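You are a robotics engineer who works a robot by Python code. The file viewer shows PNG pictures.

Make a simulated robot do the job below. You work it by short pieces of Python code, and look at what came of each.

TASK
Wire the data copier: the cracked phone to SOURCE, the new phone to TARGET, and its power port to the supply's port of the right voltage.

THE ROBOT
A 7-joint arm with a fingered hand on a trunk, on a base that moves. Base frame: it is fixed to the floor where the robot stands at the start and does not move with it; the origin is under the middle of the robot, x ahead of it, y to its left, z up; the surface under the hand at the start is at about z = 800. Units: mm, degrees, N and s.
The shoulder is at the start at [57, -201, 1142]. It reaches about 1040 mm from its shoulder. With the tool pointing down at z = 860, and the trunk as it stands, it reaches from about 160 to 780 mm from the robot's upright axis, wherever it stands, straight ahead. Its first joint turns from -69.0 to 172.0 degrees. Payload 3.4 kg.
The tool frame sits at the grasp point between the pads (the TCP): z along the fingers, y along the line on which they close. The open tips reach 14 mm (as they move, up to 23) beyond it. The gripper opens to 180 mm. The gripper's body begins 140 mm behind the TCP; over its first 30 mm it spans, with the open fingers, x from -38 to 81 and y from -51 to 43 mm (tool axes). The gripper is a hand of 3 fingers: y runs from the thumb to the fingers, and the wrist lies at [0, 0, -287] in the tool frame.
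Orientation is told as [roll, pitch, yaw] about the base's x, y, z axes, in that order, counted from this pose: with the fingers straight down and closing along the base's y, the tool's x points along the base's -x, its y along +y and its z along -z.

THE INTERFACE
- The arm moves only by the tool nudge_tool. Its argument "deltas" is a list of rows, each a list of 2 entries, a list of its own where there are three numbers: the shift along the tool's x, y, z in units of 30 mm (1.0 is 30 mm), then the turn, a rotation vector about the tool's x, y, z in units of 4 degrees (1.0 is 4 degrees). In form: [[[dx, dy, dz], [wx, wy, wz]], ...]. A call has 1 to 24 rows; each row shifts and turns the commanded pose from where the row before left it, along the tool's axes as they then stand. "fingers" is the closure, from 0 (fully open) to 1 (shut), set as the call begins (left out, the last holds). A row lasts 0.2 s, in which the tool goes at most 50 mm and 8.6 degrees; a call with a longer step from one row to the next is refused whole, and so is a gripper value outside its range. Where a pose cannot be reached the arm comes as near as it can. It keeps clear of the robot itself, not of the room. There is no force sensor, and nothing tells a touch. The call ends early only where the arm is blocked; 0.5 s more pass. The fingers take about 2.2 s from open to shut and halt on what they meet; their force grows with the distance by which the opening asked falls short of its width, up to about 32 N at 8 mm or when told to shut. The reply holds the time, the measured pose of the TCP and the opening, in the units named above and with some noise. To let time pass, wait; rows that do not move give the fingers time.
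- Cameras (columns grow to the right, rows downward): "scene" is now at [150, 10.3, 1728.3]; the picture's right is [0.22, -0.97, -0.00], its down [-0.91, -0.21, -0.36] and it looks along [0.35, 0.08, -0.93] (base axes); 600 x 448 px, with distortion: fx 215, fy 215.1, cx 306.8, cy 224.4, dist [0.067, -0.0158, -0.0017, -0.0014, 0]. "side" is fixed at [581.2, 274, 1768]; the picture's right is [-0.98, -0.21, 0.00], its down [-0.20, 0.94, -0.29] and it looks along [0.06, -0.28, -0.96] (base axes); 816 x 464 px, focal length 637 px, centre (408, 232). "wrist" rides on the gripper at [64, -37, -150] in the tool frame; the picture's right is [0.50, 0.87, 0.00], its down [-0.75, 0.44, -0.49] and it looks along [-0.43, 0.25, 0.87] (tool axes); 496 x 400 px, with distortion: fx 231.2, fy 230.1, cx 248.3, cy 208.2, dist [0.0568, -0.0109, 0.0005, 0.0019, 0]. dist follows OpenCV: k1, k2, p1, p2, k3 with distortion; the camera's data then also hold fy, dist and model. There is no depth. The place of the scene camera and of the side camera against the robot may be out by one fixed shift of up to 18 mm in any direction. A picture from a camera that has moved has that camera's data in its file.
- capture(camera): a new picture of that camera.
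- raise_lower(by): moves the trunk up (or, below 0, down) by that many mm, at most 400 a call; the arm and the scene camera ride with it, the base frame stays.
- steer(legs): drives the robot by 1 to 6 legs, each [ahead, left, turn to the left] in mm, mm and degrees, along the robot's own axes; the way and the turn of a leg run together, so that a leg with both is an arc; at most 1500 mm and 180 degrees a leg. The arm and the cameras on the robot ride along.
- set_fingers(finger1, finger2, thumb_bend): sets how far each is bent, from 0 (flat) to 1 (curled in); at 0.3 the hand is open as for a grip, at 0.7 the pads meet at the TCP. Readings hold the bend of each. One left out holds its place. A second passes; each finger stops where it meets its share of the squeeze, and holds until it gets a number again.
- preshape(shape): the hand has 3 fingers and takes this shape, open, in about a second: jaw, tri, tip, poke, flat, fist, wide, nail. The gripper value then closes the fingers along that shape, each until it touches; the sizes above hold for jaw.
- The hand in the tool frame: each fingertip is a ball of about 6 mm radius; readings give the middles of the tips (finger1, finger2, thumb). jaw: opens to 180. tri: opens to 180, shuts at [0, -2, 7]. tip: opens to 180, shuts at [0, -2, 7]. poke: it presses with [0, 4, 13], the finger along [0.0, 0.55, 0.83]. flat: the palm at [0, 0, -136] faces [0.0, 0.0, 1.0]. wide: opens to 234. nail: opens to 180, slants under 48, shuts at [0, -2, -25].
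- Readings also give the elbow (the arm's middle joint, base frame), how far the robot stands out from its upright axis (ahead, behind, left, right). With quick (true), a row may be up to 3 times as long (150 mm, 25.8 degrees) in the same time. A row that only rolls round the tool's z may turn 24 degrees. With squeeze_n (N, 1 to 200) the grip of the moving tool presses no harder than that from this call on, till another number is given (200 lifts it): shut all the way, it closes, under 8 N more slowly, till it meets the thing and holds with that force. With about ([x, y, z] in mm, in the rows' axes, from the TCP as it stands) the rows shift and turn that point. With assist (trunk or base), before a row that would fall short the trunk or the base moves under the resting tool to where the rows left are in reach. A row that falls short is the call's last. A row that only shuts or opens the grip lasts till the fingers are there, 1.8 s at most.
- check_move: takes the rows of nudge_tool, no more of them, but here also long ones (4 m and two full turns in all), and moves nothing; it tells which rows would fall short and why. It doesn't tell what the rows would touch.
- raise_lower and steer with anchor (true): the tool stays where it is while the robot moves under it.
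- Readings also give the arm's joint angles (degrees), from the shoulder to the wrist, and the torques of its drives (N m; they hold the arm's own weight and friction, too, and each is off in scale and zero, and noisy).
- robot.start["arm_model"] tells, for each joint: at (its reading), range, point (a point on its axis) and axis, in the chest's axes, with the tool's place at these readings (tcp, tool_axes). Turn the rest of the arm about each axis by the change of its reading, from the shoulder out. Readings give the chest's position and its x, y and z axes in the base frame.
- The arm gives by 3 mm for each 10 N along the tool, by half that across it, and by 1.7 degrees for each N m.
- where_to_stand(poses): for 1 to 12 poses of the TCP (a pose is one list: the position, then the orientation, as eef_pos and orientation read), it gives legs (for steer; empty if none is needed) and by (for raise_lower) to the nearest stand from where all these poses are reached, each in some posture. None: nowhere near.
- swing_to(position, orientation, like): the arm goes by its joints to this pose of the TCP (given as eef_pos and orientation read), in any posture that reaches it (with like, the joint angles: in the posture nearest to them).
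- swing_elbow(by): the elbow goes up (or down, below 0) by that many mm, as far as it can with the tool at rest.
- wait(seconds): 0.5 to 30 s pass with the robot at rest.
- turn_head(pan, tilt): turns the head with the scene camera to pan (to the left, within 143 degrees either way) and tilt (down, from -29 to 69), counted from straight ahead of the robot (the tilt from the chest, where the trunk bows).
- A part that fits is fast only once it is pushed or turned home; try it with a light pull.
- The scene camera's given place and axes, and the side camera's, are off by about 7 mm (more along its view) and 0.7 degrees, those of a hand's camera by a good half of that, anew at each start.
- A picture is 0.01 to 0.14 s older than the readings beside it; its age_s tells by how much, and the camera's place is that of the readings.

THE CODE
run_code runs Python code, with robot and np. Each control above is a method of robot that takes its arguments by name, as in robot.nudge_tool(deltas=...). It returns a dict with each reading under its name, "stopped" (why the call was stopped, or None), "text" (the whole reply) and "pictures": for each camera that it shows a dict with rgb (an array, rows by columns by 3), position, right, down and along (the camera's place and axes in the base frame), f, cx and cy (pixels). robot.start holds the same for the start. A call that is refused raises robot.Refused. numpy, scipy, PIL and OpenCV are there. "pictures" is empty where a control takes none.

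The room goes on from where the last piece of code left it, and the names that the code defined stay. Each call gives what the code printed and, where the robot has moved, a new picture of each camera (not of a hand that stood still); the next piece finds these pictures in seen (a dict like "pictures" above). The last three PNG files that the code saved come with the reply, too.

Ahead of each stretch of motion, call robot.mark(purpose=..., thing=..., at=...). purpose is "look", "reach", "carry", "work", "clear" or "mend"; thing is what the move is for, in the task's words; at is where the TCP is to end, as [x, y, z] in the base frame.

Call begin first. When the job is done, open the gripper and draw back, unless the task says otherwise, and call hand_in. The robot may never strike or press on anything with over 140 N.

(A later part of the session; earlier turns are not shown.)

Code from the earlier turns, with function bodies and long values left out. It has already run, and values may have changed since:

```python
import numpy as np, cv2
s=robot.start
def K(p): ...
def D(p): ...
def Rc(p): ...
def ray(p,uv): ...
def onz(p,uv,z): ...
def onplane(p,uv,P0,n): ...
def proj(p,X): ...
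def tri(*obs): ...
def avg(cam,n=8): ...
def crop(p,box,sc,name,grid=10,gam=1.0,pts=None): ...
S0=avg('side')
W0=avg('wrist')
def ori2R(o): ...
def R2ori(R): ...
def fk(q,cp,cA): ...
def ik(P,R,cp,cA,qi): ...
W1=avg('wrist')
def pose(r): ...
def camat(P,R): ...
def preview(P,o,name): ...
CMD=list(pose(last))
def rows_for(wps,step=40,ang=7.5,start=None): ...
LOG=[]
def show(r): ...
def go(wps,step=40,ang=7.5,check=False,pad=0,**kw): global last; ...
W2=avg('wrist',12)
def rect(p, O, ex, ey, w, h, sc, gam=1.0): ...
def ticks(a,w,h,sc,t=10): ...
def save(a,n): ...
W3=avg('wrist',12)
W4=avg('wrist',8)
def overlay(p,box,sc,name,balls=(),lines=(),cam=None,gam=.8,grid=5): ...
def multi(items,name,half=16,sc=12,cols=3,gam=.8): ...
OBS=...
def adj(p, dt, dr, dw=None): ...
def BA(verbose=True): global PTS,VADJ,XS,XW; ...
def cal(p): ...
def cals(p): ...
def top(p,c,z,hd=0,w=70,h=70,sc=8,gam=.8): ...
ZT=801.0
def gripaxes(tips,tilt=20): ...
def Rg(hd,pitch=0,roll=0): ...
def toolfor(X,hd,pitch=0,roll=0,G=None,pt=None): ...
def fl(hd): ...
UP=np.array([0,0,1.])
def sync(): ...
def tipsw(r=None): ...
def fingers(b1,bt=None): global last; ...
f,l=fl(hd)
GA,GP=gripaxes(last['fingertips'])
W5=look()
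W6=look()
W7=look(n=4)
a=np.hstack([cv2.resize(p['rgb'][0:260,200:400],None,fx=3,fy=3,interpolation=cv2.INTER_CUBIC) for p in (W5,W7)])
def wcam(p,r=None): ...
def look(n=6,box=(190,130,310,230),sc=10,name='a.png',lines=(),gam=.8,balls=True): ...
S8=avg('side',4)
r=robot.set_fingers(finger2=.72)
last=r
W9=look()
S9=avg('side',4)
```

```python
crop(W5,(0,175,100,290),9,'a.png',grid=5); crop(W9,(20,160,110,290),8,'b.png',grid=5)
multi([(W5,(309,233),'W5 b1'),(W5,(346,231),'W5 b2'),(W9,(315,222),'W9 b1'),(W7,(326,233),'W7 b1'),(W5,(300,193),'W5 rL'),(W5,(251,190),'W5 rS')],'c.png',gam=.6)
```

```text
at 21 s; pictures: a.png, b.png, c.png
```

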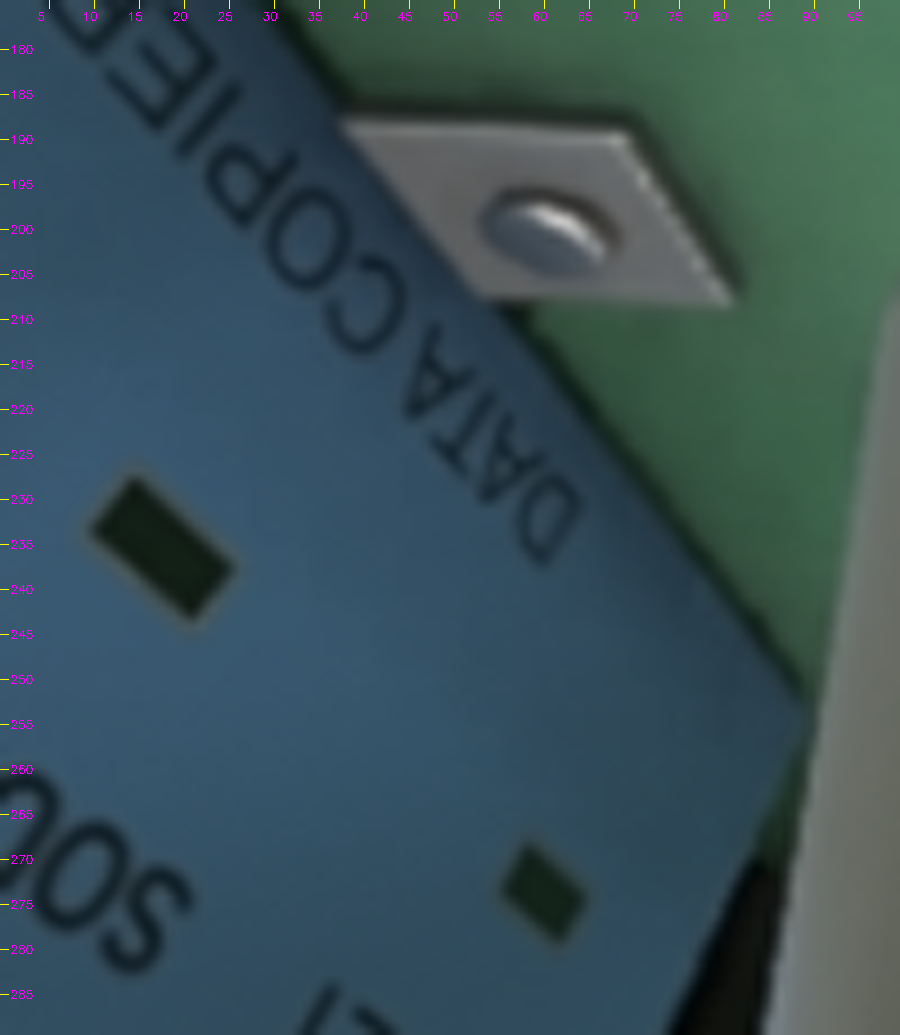

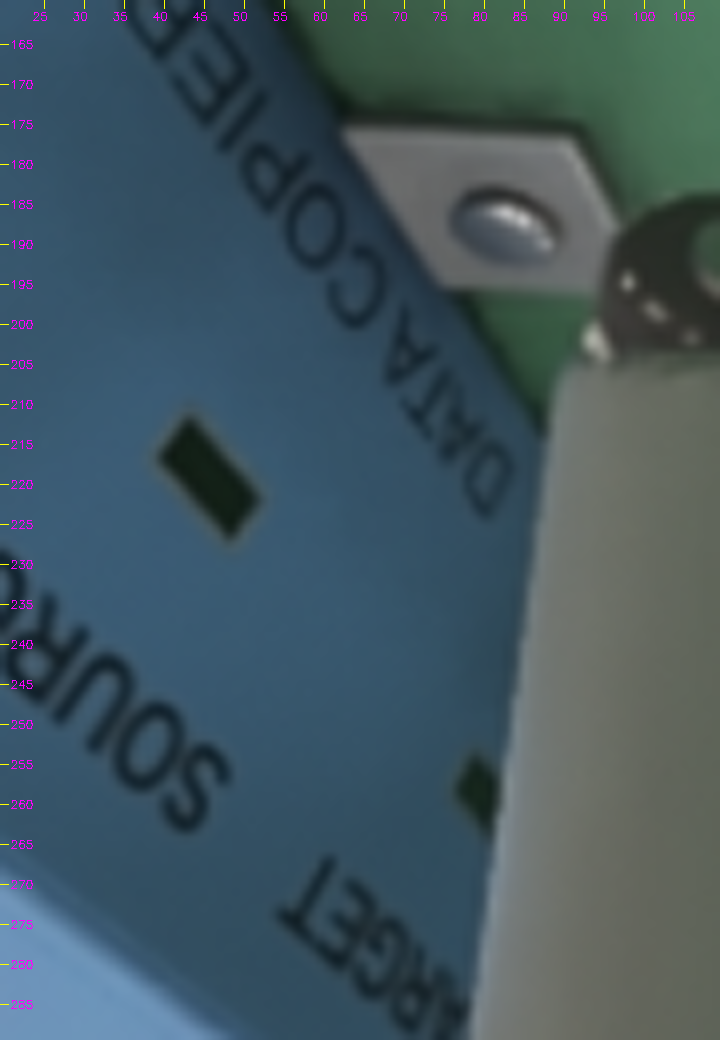

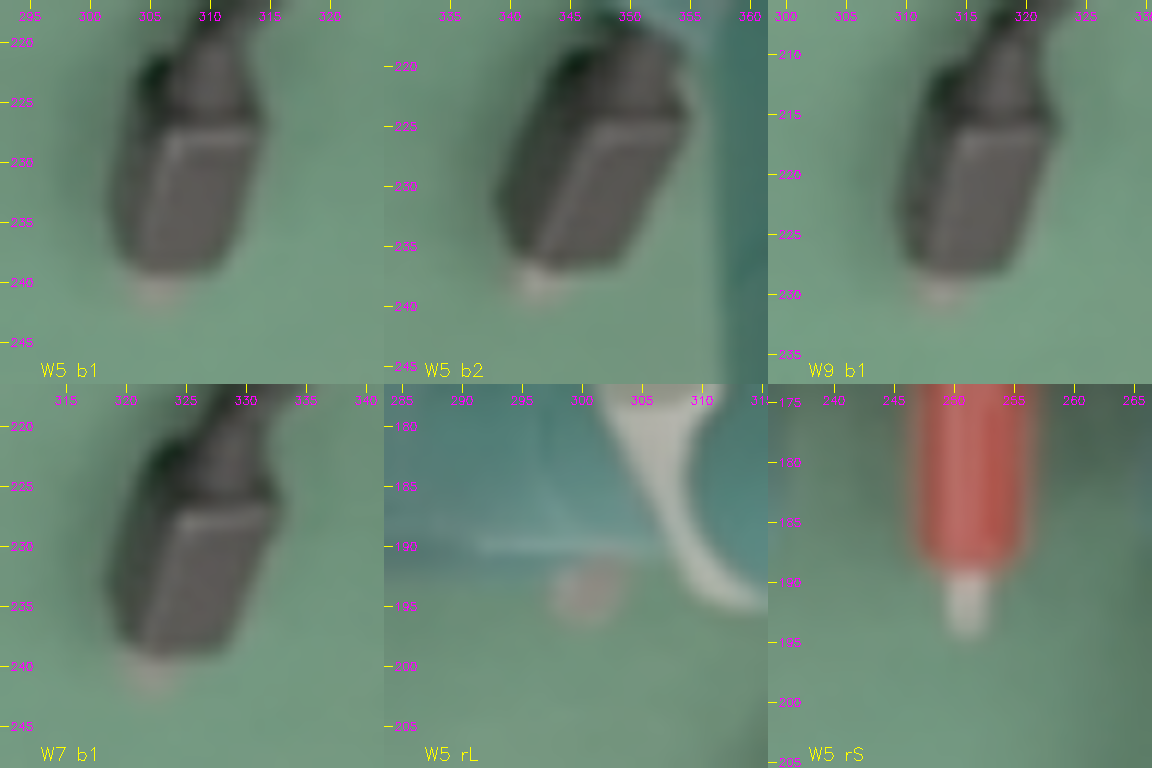

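```python
for n,v,u in[('tabRb','W5',(37,188.3)),('tabR','W5',(68.8,190)),('tabL','W5',(81,208.6)),('tabLb','W5',(53,207.6)),('M','W5',(17.5,235.5)),('L','W5',(60,273.7)),
 ('tabRb','W9',(62,176)),('tabR','W9',(91,177.2)),('tabLb','W9',(74.8,195.2)),('M','W9',(45.7,219.3)),('rS','W5',(251.1,194.6)),('rL','W5',(299.8,196.8)),('b1','W5',(305.3,242.3)),('b1','W9',(312.6,231.7))]: OBS[n][v]=u
raw9=seen['wrist']
TIPOBS=[([0.2,-25,6.5],(221.5,177.5)),([20.8,12.4,7.0],(278.8,178))]
VA={'W0':W0,'W1':W1,'W2':W2,'W3':W3,'W4':W4,'W5':W5,'W9':raw9,'S':S0}
r1={'eef_pos':[604.9,263.1,1152.0],'orientation':[0.1,0.2,-0.1]}
VB={'W0':wcam(W0,s),'W1':wcam(W1,r1),'W2':wcam(W2,LOG[0]),'W3':wcam(W3,LOG[1]),'W4':wcam(W4,LOG[1]),'W5':wcam(W5,LOG[3]),'W9':W9,'S':S0}
VIEWS=VA; BA(); VIEWS=VB; BA()
```

```text
wrist [-3.11  1.94 -7.6  -0.33 -0.41  0.18] [0.6  0.62 0.67 0.12 0.12 0.15] side [ 0.56  1.45  2.98  0.01 -0.14  0.19] cost 30.646564369541473 212
W0 [ 2.38  2.16  0.25  0.   -0.03 -0.02]
W1 [-0.41 -0.13 -0.12  0.    0.02 -0.  ]
W2 [ 0.16 -0.23  0.11 -0.01 -0.01 -0.02]
W3 [ 0.    0.71  0.44 -0.01 -0.03  0.04]
W4 [ 0.08  0.19 -0.03  0.    0.    0.02]
W5 [ 0.18 -0.24 -0.15  0.01  0.   -0.01]
W9 [-0.09 -0.18 -0.4   0.01  0.05 -0.02]
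tabR [786.5 122.5 806.9] [0.6 0.5 0.9] {'W0': (-0.2, 0.1), 'W1': (0.3, -0.4), 'W2': (-0.0, -0.0), 'W3': (0.1, -0.0), 'S': (0.2, 0.2), 'W5': (-0.3, -0.2), 'W9': (0.0, 0.3)}
tabL [784.5 145.2 806.9] [0.6 0.5 0.9] {'W0': (-0.4, 0.0), 'W1': (-0.2, 0.3), 'W2': (-0.1, -0.2), 'W3': (0.3, 0.1), 'S': (-0.4, 0.2), 'W5': (-0.1, 0.2)}
tabLb [805.6 147.3 806.5] [0.7 0.6 0.9] {'W0': (0.3, -0.1), 'W1': (0.2, -0.1), 'W2': (-0.1, -0.1), 'W3': (-0.3, -0.2), 'S': (-0.2, 0.1), 'W5': (0.2, 0.0), 'W9': (0.1, 0.0)}
tabRb [807.4 123.9 807.2] [0.6 0.5 0.9] {'W0': (0.1, 0.5), 'W1': (0.0, -0.2), 'W2': (0.0, 0.3), 'S': (0.3, -0.1), 'W5': (0.1, 0.0), 'W9': (-0.1, -0.3)}
M [806.8 135.6 842.9] [0.7 0.6 0.8] {'W0': (0.1, 0.1), 'W1': (0.2, 0.2), 'W2': (-0.1, 0.1), 'S': (0.1, -0.1), 'W5': (0.0, 0.1), 'W9': (0.0, -0.2)}
L [802.  197.1 842.5] [0.8 0.6 0.8] {'W0': (-0.1, -0.1), 'W1': (0.1, 0.1), 'W2': (-0.0, -0.1), 'S': (0.1, 0.1), 'W5': (-0.1, 0.1)}
P [811.4  73.9 843.1] [0.8 0.6 1.1] {'W0': (-0.0, -0.2), 'W2': (0.1, 0.1), 'S': (0.1, -0.2)}
Y [791.7 297.9 844.2] [1.3 1.1 1.3] {'W0': (-0.2, 0.4), 'W1': (0.0, -0.2), 'W2': (0.1, -0.0)}
rS [644.8  99.1 813.1] [0.5 0.6 0.8] {'W0': (-0.0, -0.1), 'W1': (-0.1, 0.0), 'W3': (-0.0, -0.1), 'S': (0.1, 0.1), 'W5': (-0.0, 0.1)}
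rL [605.8  91.2 817.1] [0.5 0.6 0.8] {'W0': (0.1, 0.1), 'W1': (-0.0, -0.1), 'W3': (-0.1, 0.4), 'S': (-0.1, -0.2), 'W5': (0.0, -0.3)}
b1 [568.2 167.1 809.7] [0.6 0.7 0.8] {'W0': (0.5, -0.0), 'W1': (-0.3, -0.1), 'W3': (-0.2, 0.3), 'S': (-0.0, -0.1), 'W5': (0.0, -0.2), 'W9': (-0.0, -0.1)}
b2 [529.7 157.2 809.7] [0.6 0.8 0.9] {'W0': (-0.2, -0.2), 'W1': (-0.1, -0.2), 'W3': (0.0, 0.1), 'S': (-0.2, 0.2)}
wS [530.4  -5.3 811.7] [0.8 0.7 1.4] {'W0': (0.3, -0.3), 'W4': (-0.0, 0.0), 'S': (-0.2, -0.3)}
wL [495.5 -23.1 816.2] [0.8 0.8 1.3] {'W0': (-0.3, 0.1), 'W4': (-0.0, 0.0), 'S': (0.2, 0.1)}
sA [608.4 181.1 801.8] [0.6 0.8 1.2] {'W4': (-0.0, -0.0), 'S': (0.1, 0.0)}
sB [566.6  74.2 801.6] [0.6 0.7 1.4] {'W4': (0.1, -0.0), 'S': (-0.2, 0.0)}
sC [553.   74.5 801.7] [0.7 0.7 1.4] {'W4': (-0.0, 0.0), 'S': (0.0, -0.0)}
sD [583.6  21.9 801.9] [0.6 0.7 1.8] {'W4': (-0.1, 0.0), 'S': (0.1, -0.0)}
wrist [-2.11  1.46 -6.49 -0.15 -0.26  0.14] [0.54 0.6  0.65 0.12 0.12 0.15] side [ 0.33  1.43  2.18  0.03 -0.11  0.05] cost 21.589070096424678 212
W0 [ 0.38  1.55  0.06  0.   -0.01 -0.01]
W1 [-0.12 -0.13  0.01 -0.    0.   -0.  ]
W2 [ 0.01 -0.03  0.01 -0.   -0.    0.  ]
W3 [-0.03  0.32 -0.04 -0.    0.02  0.01]
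W4 [ 0.02  0.09 -0.03  0.    0.    0.01]
W5 [ 0.06 -0.47  0.09  0.   -0.02 -0.03]
W9 [ 0.06  0.14 -0.09  0.    0.01  0.02]
tabR [787.9 122.5 805.5] [0.6 0.5 0.8] {'W0': (-0.2, 0.0), 'W1': (0.3, -0.3), 'W2': (0.0, -0.1), 'W3': (0.2, -0.1), 'S': (0.2, 0.2), 'W5': (-0.3, -0.1), 'W9': (-0.1, 0.4)}
tabL [786.  145.3 805.7] [0.6 0.5 0.8] {'W0': (-0.3, 0.0), 'W1': (-0.3, 0.4), 'W2': (-0.1, -0.1), 'W3': (0.4, 0.1), 'S': (-0.3, 0.1), 'W5': (-0.1, 0.2)}
tabLb [807.1 147.4 805.2] [0.6 0.5 0.8] {'W0': (0.3, -0.1), 'W1': (0.1, -0.0), 'W2': (-0.1, -0.1), 'W3': (-0.2, -0.3), 'S': (-0.2, 0.1), 'W5': (0.1, 0.0), 'W9': (0.1, 0.1)}
tabRb [808.9 124.  805.9] [0.6 0.5 0.9] {'W0': (0.1, 0.4), 'W1': (-0.0, -0.2), 'W2': (0.1, 0.2), 'S': (0.3, -0.1), 'W5': (0.1, -0.0), 'W9': (-0.1, -0.2)}
M [808.2 135.7 841.6] [0.6 0.5 0.8] {'W0': (0.1, 0.1), 'W1': (0.2, 0.2), 'W2': (-0.1, 0.1), 'S': (0.1, -0.1), 'W5': (0.0, 0.1), 'W9': (0.1, -0.2)}
L [803.5 197.3 841.3] [0.7 0.6 0.8] {'W0': (-0.1, -0.1), 'W1': (-0.0, 0.2), 'W2': (-0.0, -0.0), 'S': (0.1, 0.1), 'W5': (-0.0, 0.0)}
P [812.8  73.9 841.8] [0.8 0.6 1. ] {'W0': (0.0, -0.2), 'W2': (0.1, 0.1), 'S': (0.1, -0.2)}
Y [793.2 298.3 842.9] [1.3 1.  1.3] {'W0': (-0.2, 0.3), 'W1': (0.0, -0.1), 'W2': (0.1, -0.0)}
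rS [645.9  99.5 811.2] [0.4 0.6 0.8] {'W0': (-0.1, -0.1), 'W1': (-0.1, 0.1), 'W3': (0.0, -0.1), 'S': (0.0, 0.1), 'W5': (-0.0, 0.1)}
rL [606.8  91.6 815. ] [0.5 0.6 0.8] {'W0': (0.0, 0.1), 'W1': (-0.0, -0.0), 'W3': (-0.1, 0.4), 'S': (-0.1, -0.2), 'W5': (0.1, -0.3)}
b1 [569.2 167.8 807.9] [0.6 0.7 0.7] {'W0': (0.5, -0.0), 'W1': (-0.2, -0.1), 'W3': (-0.3, 0.1), 'S': (0.0, -0.1), 'W5': (0.2, -0.1), 'W9': (-0.1, -0.1)}
b2 [530.5 157.9 807.9] [0.6 0.8 0.9] {'W0': (-0.2, -0.1), 'W1': (-0.0, -0.2), 'W3': (-0.1, 0.1), 'S': (-0.2, 0.2)}
wS [530.8  -4.9 809.8] [0.7 0.7 1.4] {'W0': (0.4, -0.2), 'W4': (-0.0, 0.0), 'S': (-0.2, -0.3)}
wL [495.8 -22.8 814.2] [0.8 0.7 1.3] {'W0': (-0.3, 0.1), 'W4': (-0.0, 0.0), 'S': (0.3, 0.1)}
sA [609.4 181.9 801.6] [0.6 0.8 1.2] {'W4': (-0.1, -0.0), 'S': (0.1, 0.0)}
sB [567.5  74.9 800.7] [0.6 0.7 1.4] {'W4': (0.1, 0.0), 'S': (-0.2, 0.1)}
sC [553.8  75.1 800.7] [0.6 0.7 1.4] {'W4': (0.0, -0.0), 'S': (-0.0, 0.0)}
sD [584.5  22.4 800.6] [0.6 0.6 1.8] {'W4': (-0.0, 0.0), 'S': (0.0, -0.0)}
at 21 s; pictures: none, as the robot has not moved
```

```python
DIM={'C':dict(L=20,W=12,T=7,sl=7,sw=8.3,st=2.5),'A':dict(L=22,W=16,T=8,sl=10,sw=12,st=4.5),'B':dict(L=24,W=11,T=11,sl=10,sw=5.5,st=5.5)}
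def box(x0,x1,w,t):
    c=[(w/2,t/2),(-w/2,t/2),(-w/2,-t/2),(w/2,-t/2),(w/2,t/2)]
    return [np.array([[x,a,b] for a,b in c]) for x in(x0,x1)]+[np.array([[x0,a,b],[x1,a,b]]) for a,b in c[:4]]
def plugl(k,c,R):
    d=DIM[k]; L=box(-d['L']/2,d['L']/2,d['W'],d['T'])+box(d['L']/2,d['L']/2+d['sl'],d['sw'],d['st'])+[np.array([[-d['L']/2,0,0],[-d['L']/2-10,0,0]])]
    return [np.array(c)+a@R.T for a in L]
q=cal(W9); a=onz(q,(253.8,183.3),811); b=onz(q,(256.3,158),813); print(a,b,np.degrees(np.arctan2(*(a-b)[1::-1])), onz(cals(S8),(383,294.5),811))
hd=96; f,l=fl(hd); c=a-17*f; c[2]=807
overlay(q,(235,135,280,195),16,'a.png',[],plugl('C',c,Rg(hd,0,90))); print(c)
overlay(cals(S8),(370,262,400,302),24,'b.png',[],plugl('C',c,Rg(hd,0,90)))
```

```text
[653.52511595 101.32356813 811.        ] [658.02542762  73.17929041 813.        ] 99.08477297052548 [653.98477341 100.62914688 811.        ]
[655.30209983  84.41669591 807.        ]
at 21 s; pictures: a.png, b.png
```

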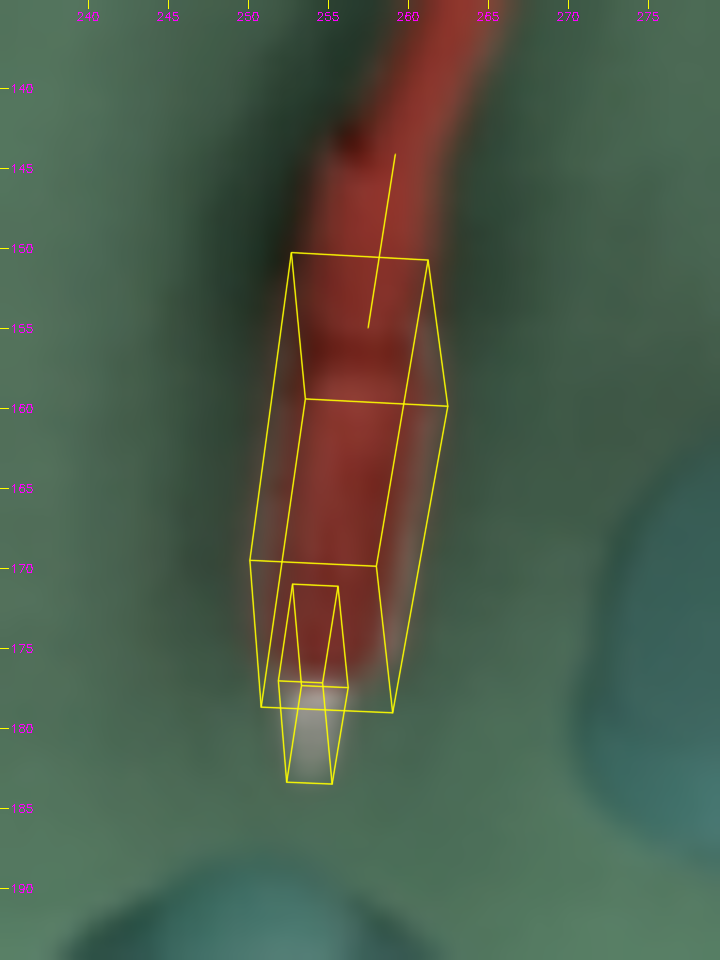

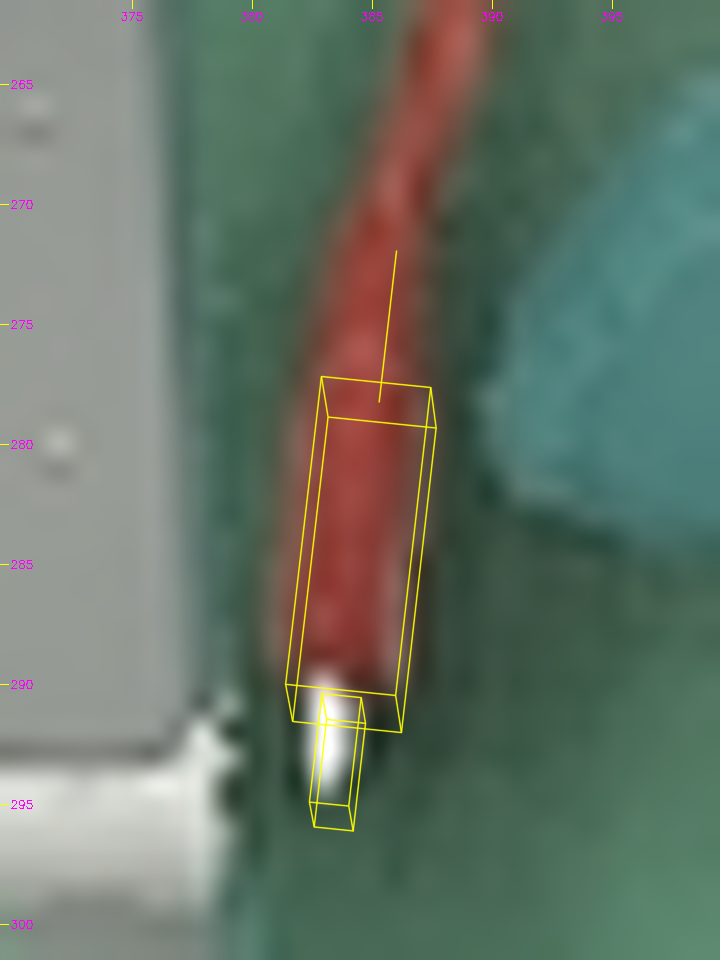

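```python
GA,_=gripaxes(last['fingertips']); print(GA.round(3))
F2=np.array(last['fingertips'][1])+1.3*GA[:,0]
c=np.array([655.8,83.6,0]); hd=97.5; f,l=fl(hd)
def sweep(c,hd,k,sgn,path,fw=4.5,st=4):
    # sgn=+1 tips to the right
    f,l=fl(hd); T=DIM[k]['T']
    return [toolfor(np.array([c[0],c[1],ZT+h])+fw*f-sgn*l*(x-T/2),hd,pt=F2)+(st if i>1 else 12,) for i,(x,h) in enumerate(path)]
pathC=[(-5.5,27),(-5.5,15.4),(1.8,15.8),(6.5,15.1),(10.2,13.4),(13,11.3)]
sync(); w=sweep(c,hd,'C',1,pathC)
robot.mark(purpose='work',thing='red cable, phone plug: roll it flat and pin it',at=list(map(float,w[-1][0].round())))
r=go(w); print(tipsw().round(1))
W10=look(n=3); S10=avg('side',2); crop(S10,(345,240,435,320),12,'b.png')
```

```text
[[-0.825  0.482 -0.294]
 [ 0.45   0.876  0.175]
 [ 0.342  0.012 -0.94 ]]
t 23.9 pos [665.4, 87.5, 819.1] ori [10.5, -17.0, 67.3] w 27.0 stop None
 tips [[20.8, 12.4, 7.0], [0.9, 1.2, 4.0], [-0.1, -24.1, 7.0]] q [105.0, 51.1, -105.5, 107.4, 106.7, -65.9, -107.9] tq [17.67, -1.92, 10.3, -0.54, -0.37, 0.0, -0.25] cmd [664.8  86.6 816.5] [ 10.5 -17.1  67.2]
[[645.8  75.6 808.6]
 [663.7  88.4 815.3]
 [687.4  82.  808.3]]
at 24 s; pictures: scene, wrist, side, a.png, b.png
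```

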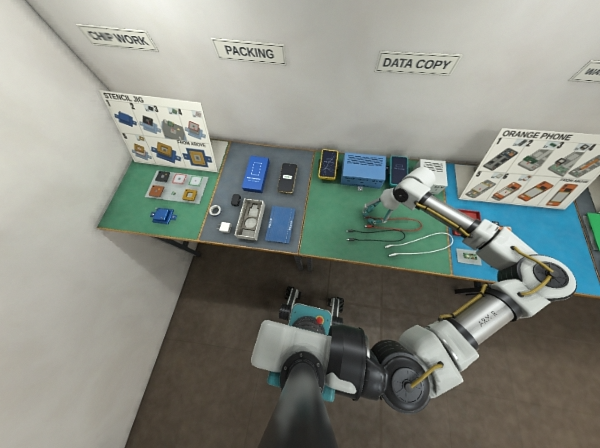

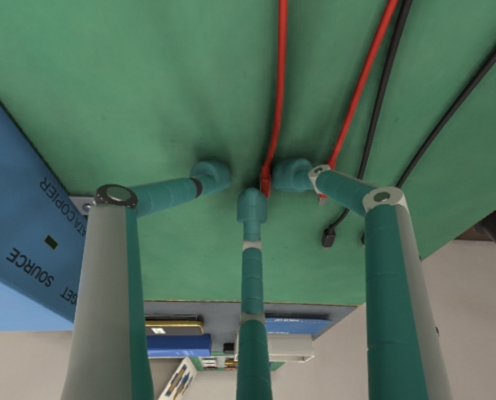

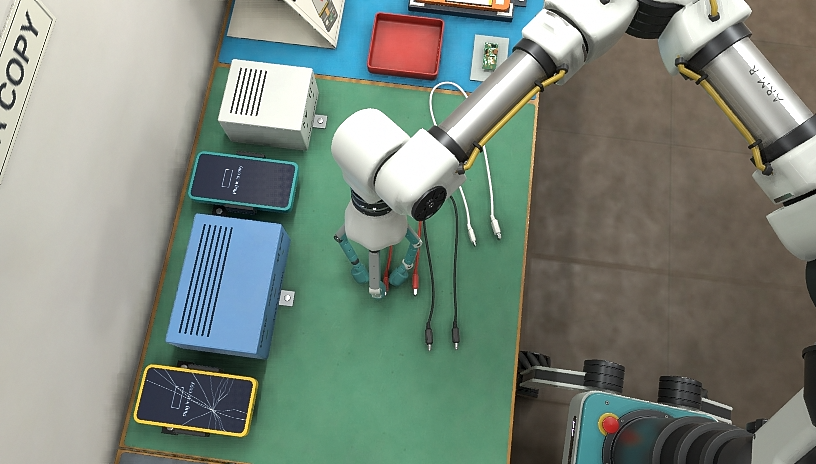

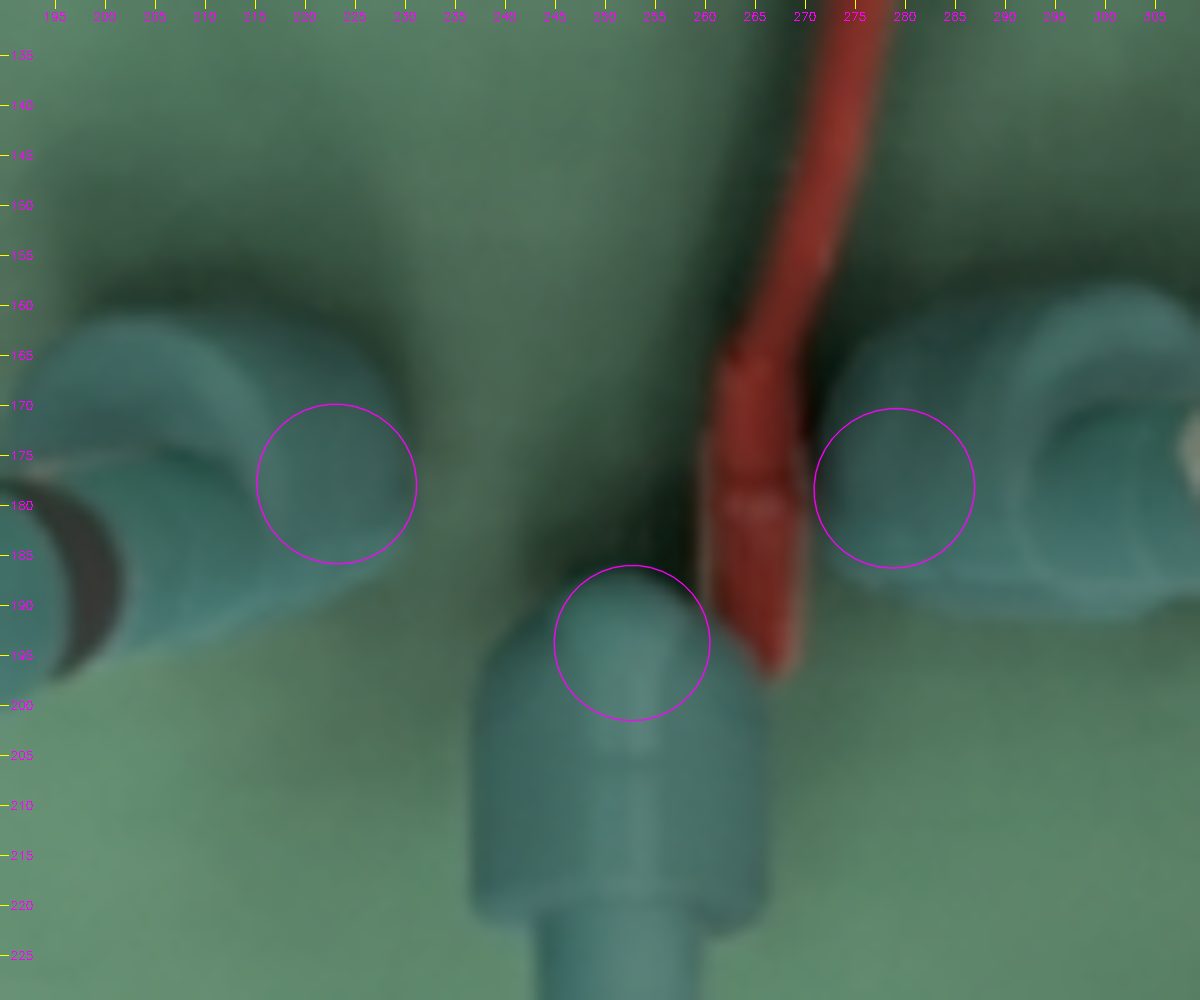

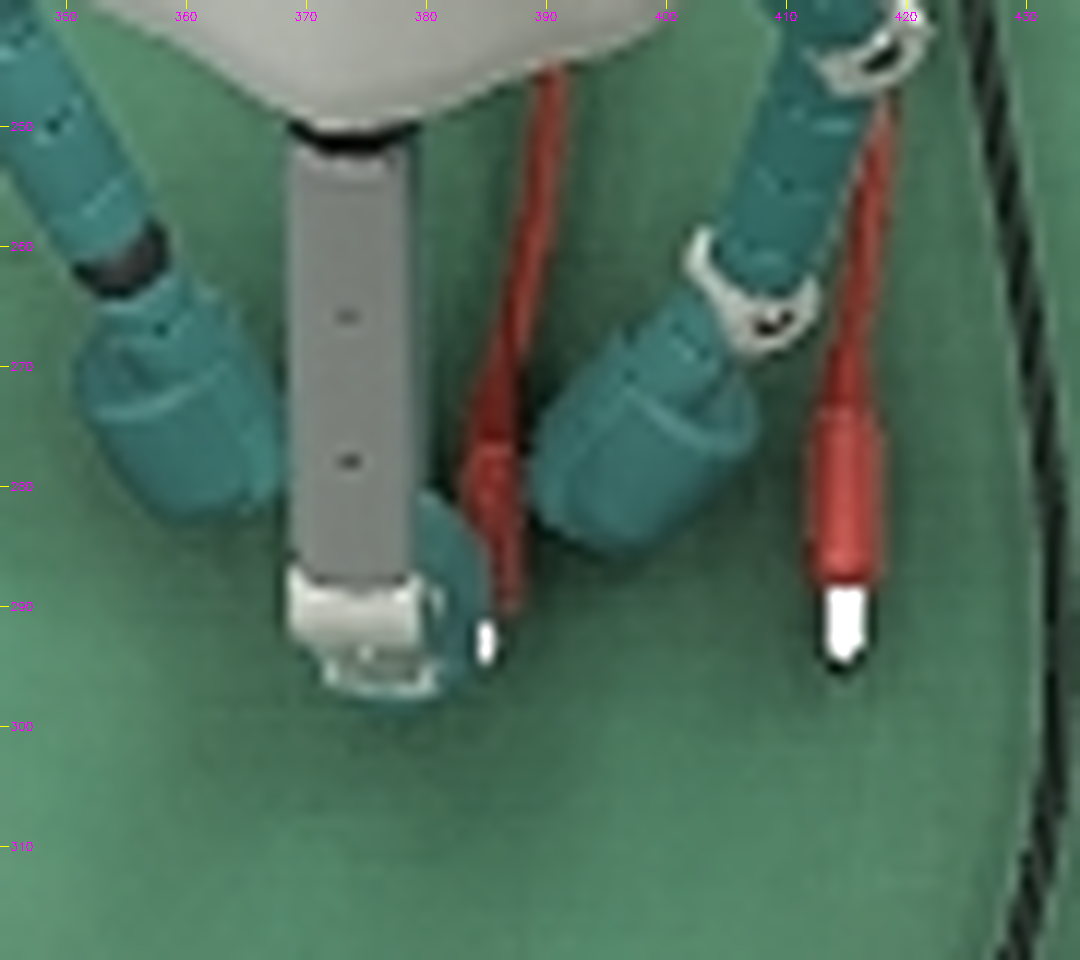

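```python
P=CMD[0].copy(); P[2]=820.0
robot.mark(purpose='mend',thing='red cable, phone plug: roll it flat and pin it',at=list(map(float,(P+8*l).round())))
r=go([(P,CMD[1]),(P+8*l,CMD[1],3)]); print(tipsw().round(1))
W11=look(n=2,box=(210,145,300,225),sc=13,gam=.6); S11=avg('side',2); crop(S11,(360,255,420,305),16,'b.png',gam=.6)
```

```text
t 25.4 pos [656.3, 85.3, 820.8] ori [10.6, -17.0, 67.3] w 27.4 stop None
 tips [[20.8, 12.4, 7.0], [0.3, 1.2, 4.1], [0.5, -24.3, 6.6]] q [105.2, 52.2, -105.3, 109.1, 106.5, -66.1, -107.2] tq [18.43, -1.83, 11.78, -0.72, -0.63, 0.25, -0.22] cmd [656.8  85.6 820. ] [ 10.5 -17.1  67.2]
[[636.7  73.4 810.3]
 [654.8  86.8 817.1]
 [678.3  79.1 810.2]]
at 26 s; pictures: scene, wrist, side, a.png, b.png
```

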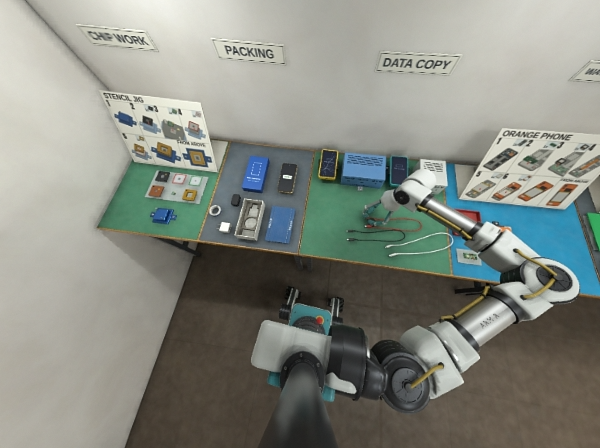

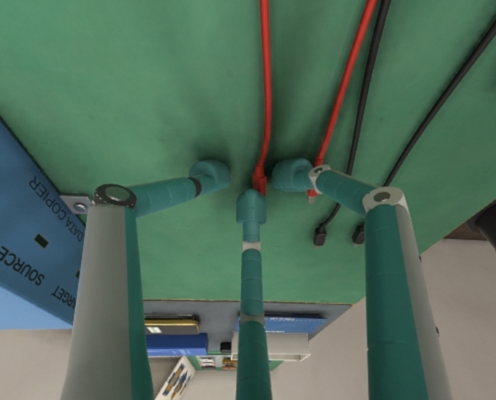

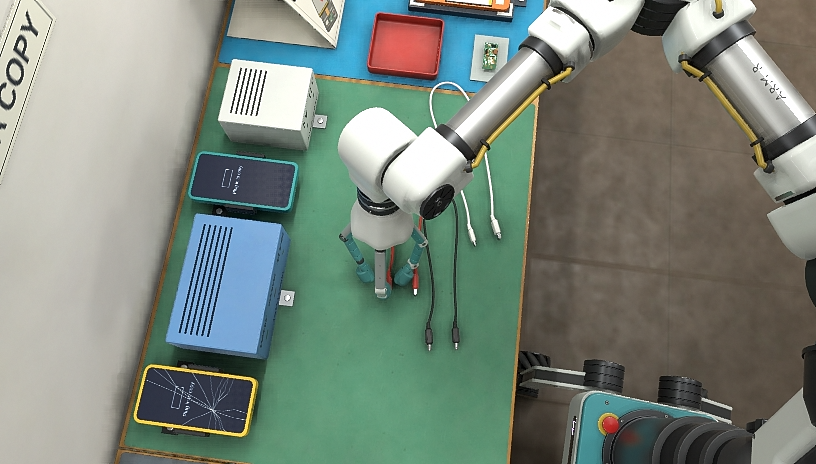

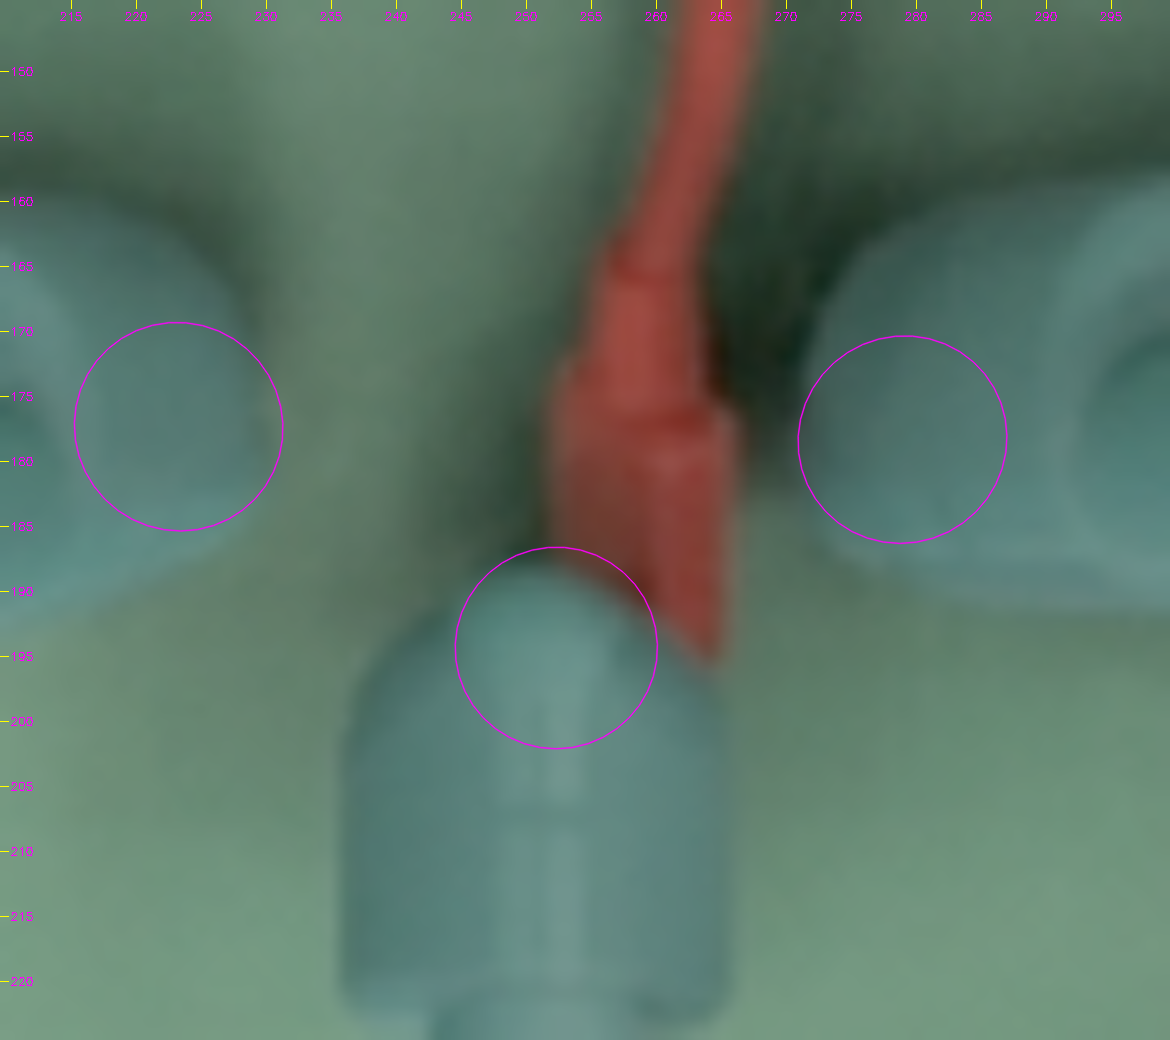

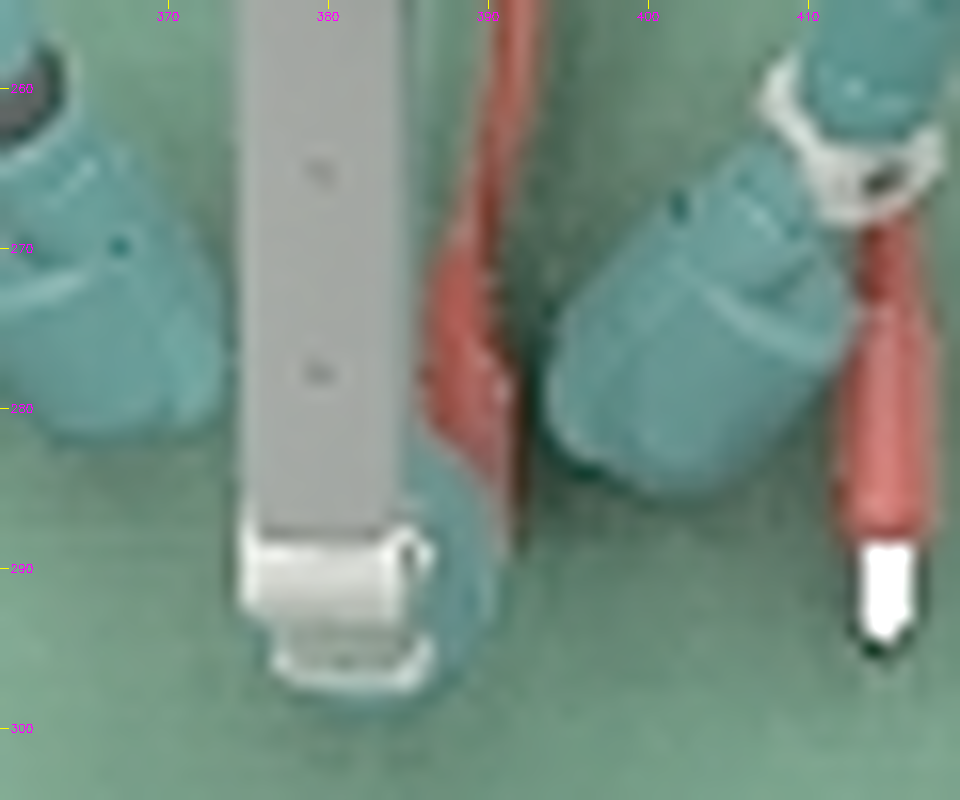

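```python
P=CMD[0]+5*l-0.8*UP
r=go([(P,CMD[1],2.5)]); print(tipsw().round(1))
W12=look(n=2,box=(210,145,300,225),sc=13,gam=.6)
```

```text
t 26.8 pos [652.1, 84.3, 819.8] ori [10.6, -17.0, 67.1] w 27.4 stop None
 tips [[20.8, 12.4, 7.0], [0.3, 1.2, 4.1], [0.5, -24.3, 6.6]] q [105.2, 52.7, -105.4, 110.0, 106.1, -65.9, -106.7] tq [18.55, -1.72, 11.81, -0.67, -0.6, 0.25, -0.2] cmd [651.9  84.9 819.2] [ 10.5 -17.1  67.2]
[[632.5  72.5 809.3]
 [650.6  85.8 816.1]
 [674.   78.  809.2]]
at 27 s; pictures: scene, wrist, side, a.png
```

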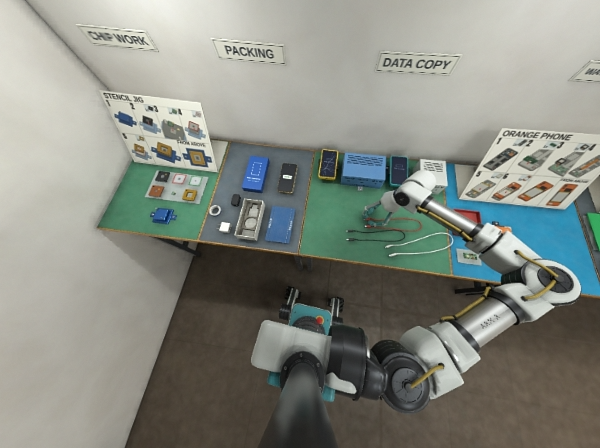

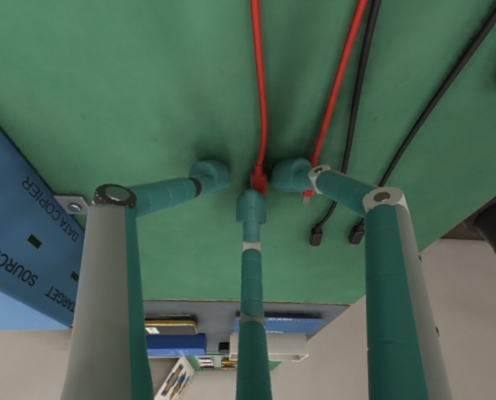

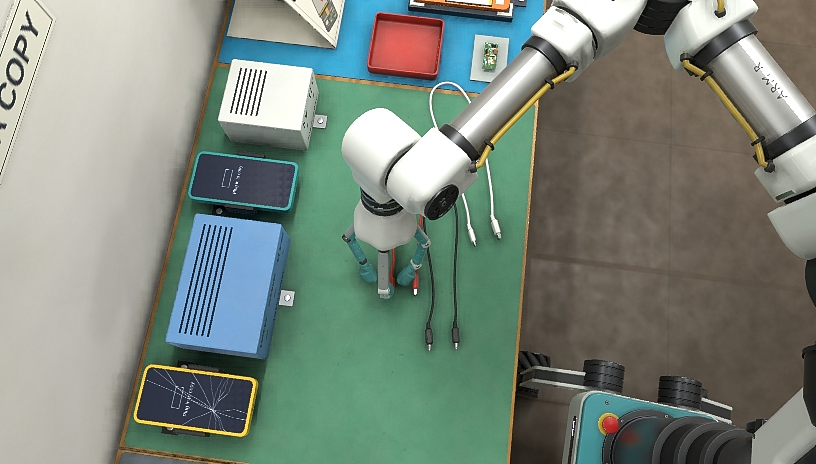

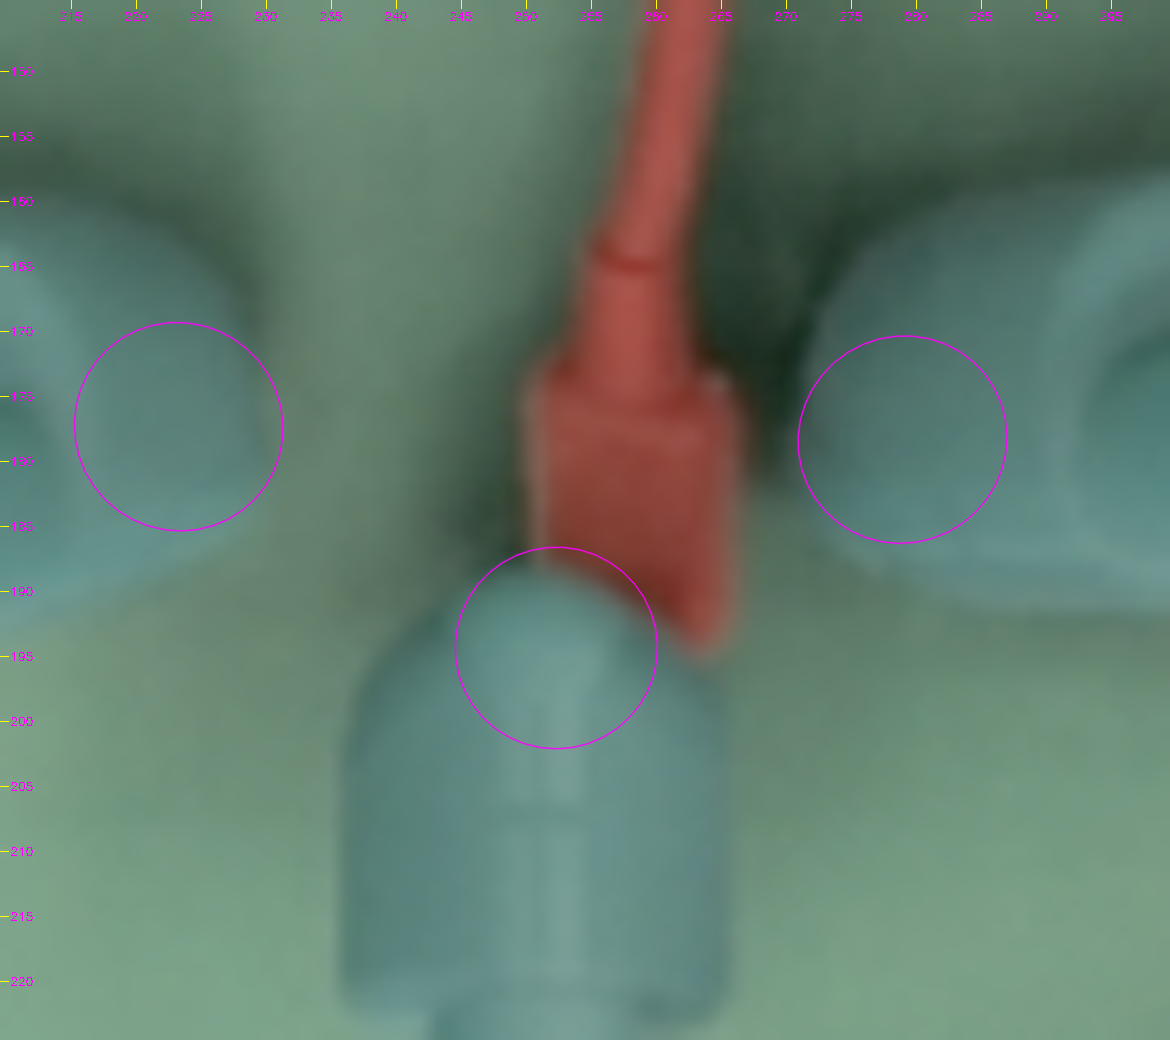

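```python
P=CMD[0]+5*l+2.5*f-0.3*UP
r=go([(P,CMD[1],3)]); print(tipsw().round(1))
W13=look(n=2,box=(210,145,300,225),sc=13,gam=.6)
```

```text
t 27.8 pos [647.9, 86.6, 820.3] ori [10.6, -17.0, 67.1] w 27.4 stop None
 tips [[20.8, 12.4, 7.0], [0.3, 1.2, 4.1], [0.5, -24.3, 6.6]] q [105.2, 53.1, -105.4, 111.2, 105.7, -65.7, -105.8] tq [18.21, -2.25, 11.98, -0.65, -0.63, 0.27, -0.2] cmd [646.6  86.8 818.9] [ 10.5 -17.1  67.2]
[[628.3  74.8 809.8]
 [646.4  88.1 816.6]
 [669.8  80.3 809.7]]
at 28 s; pictures: scene, wrist, side, a.png
```

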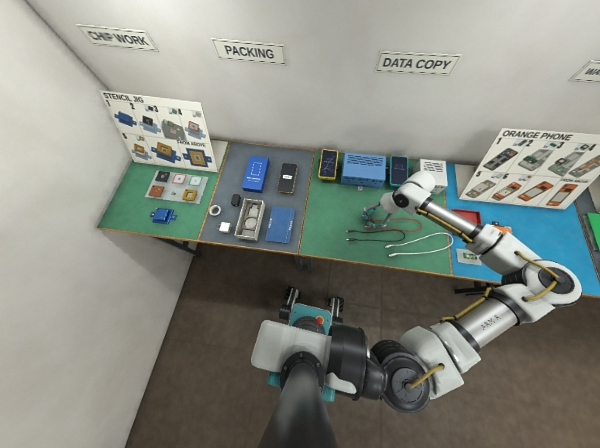

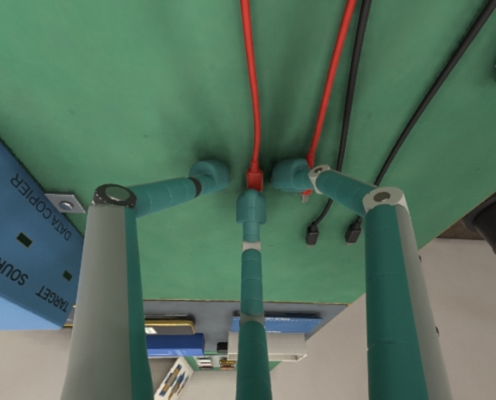

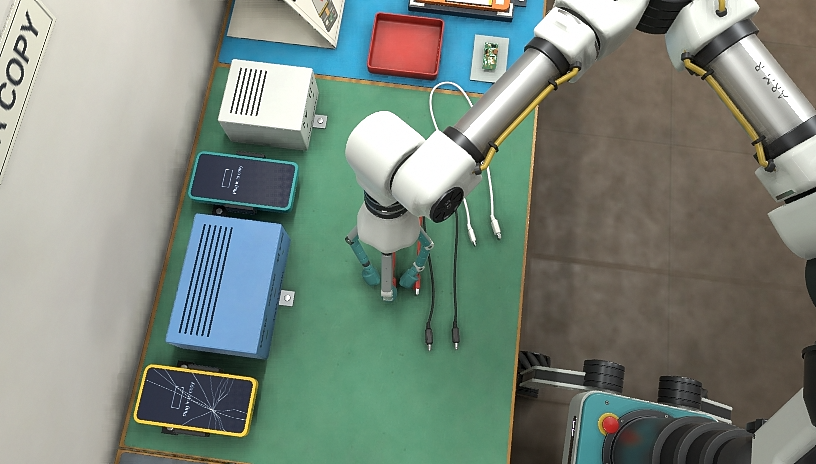

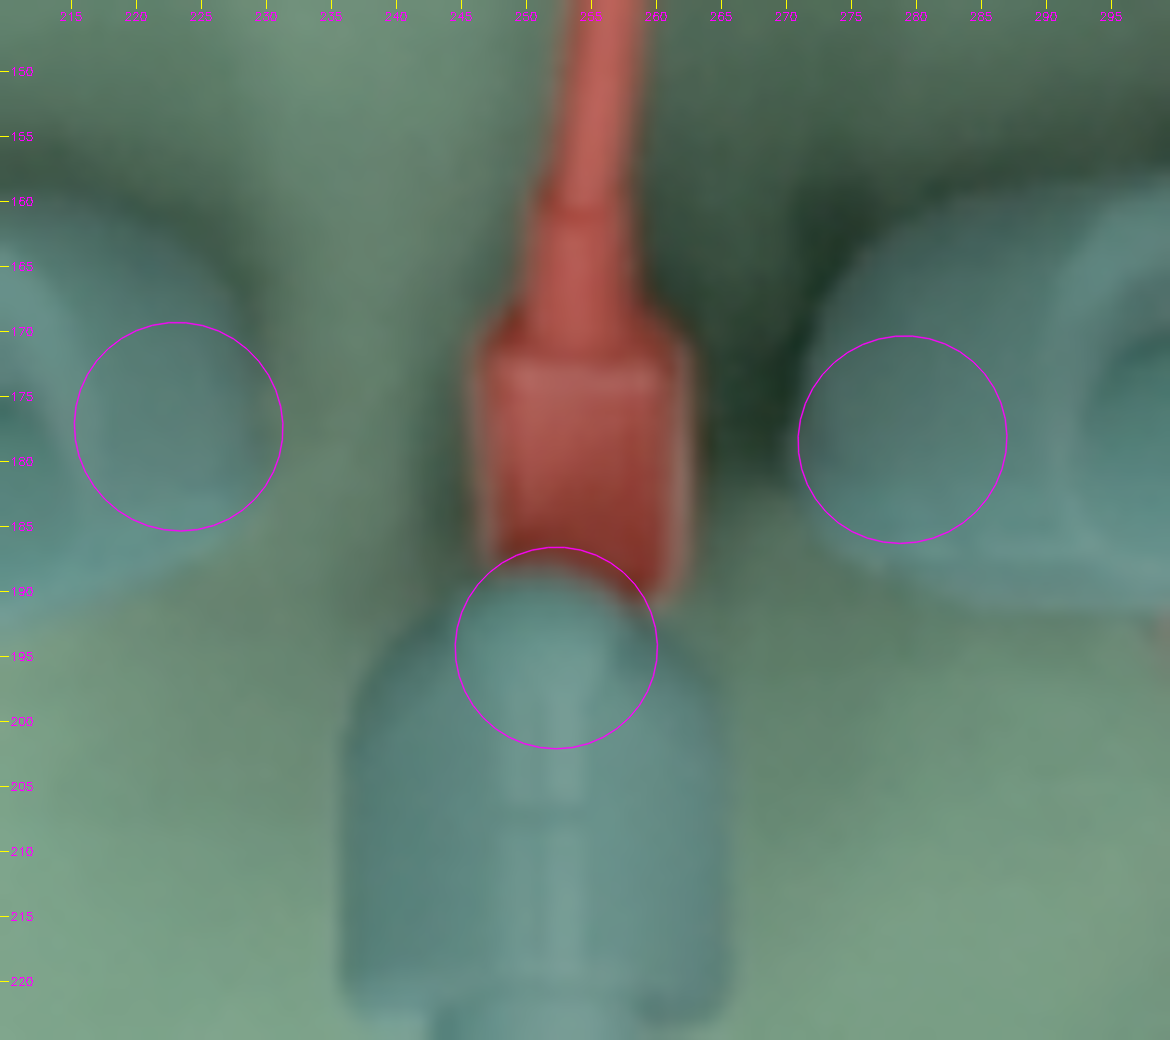

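```python
robot.mark(purpose='reach',thing='red cable, phone plug: pinch its narrow sides',at=list(map(float,CMD[0].round())))
fingers(.664,.684); print(tipsw().round(1))
W14=look(n=2,box=(210,145,300,225),sc=13,gam=.6)
```

```text
bend [0.66, 0.72, 0.67] tips [[14.2, 7.5, 7.2], [0.3, 0.4, 3.9], [0.3, -11.0, 7.1]] dist 23.1 pos [647.9, 86.7, 820.4] [10.6, -17.0, 67.1] None
[[635.3  79.1 810.8]
 [647.2  87.9 816.7]
 [657.6  85.2 811.7]]
at 29 s; pictures: scene, wrist, side, a.png
```

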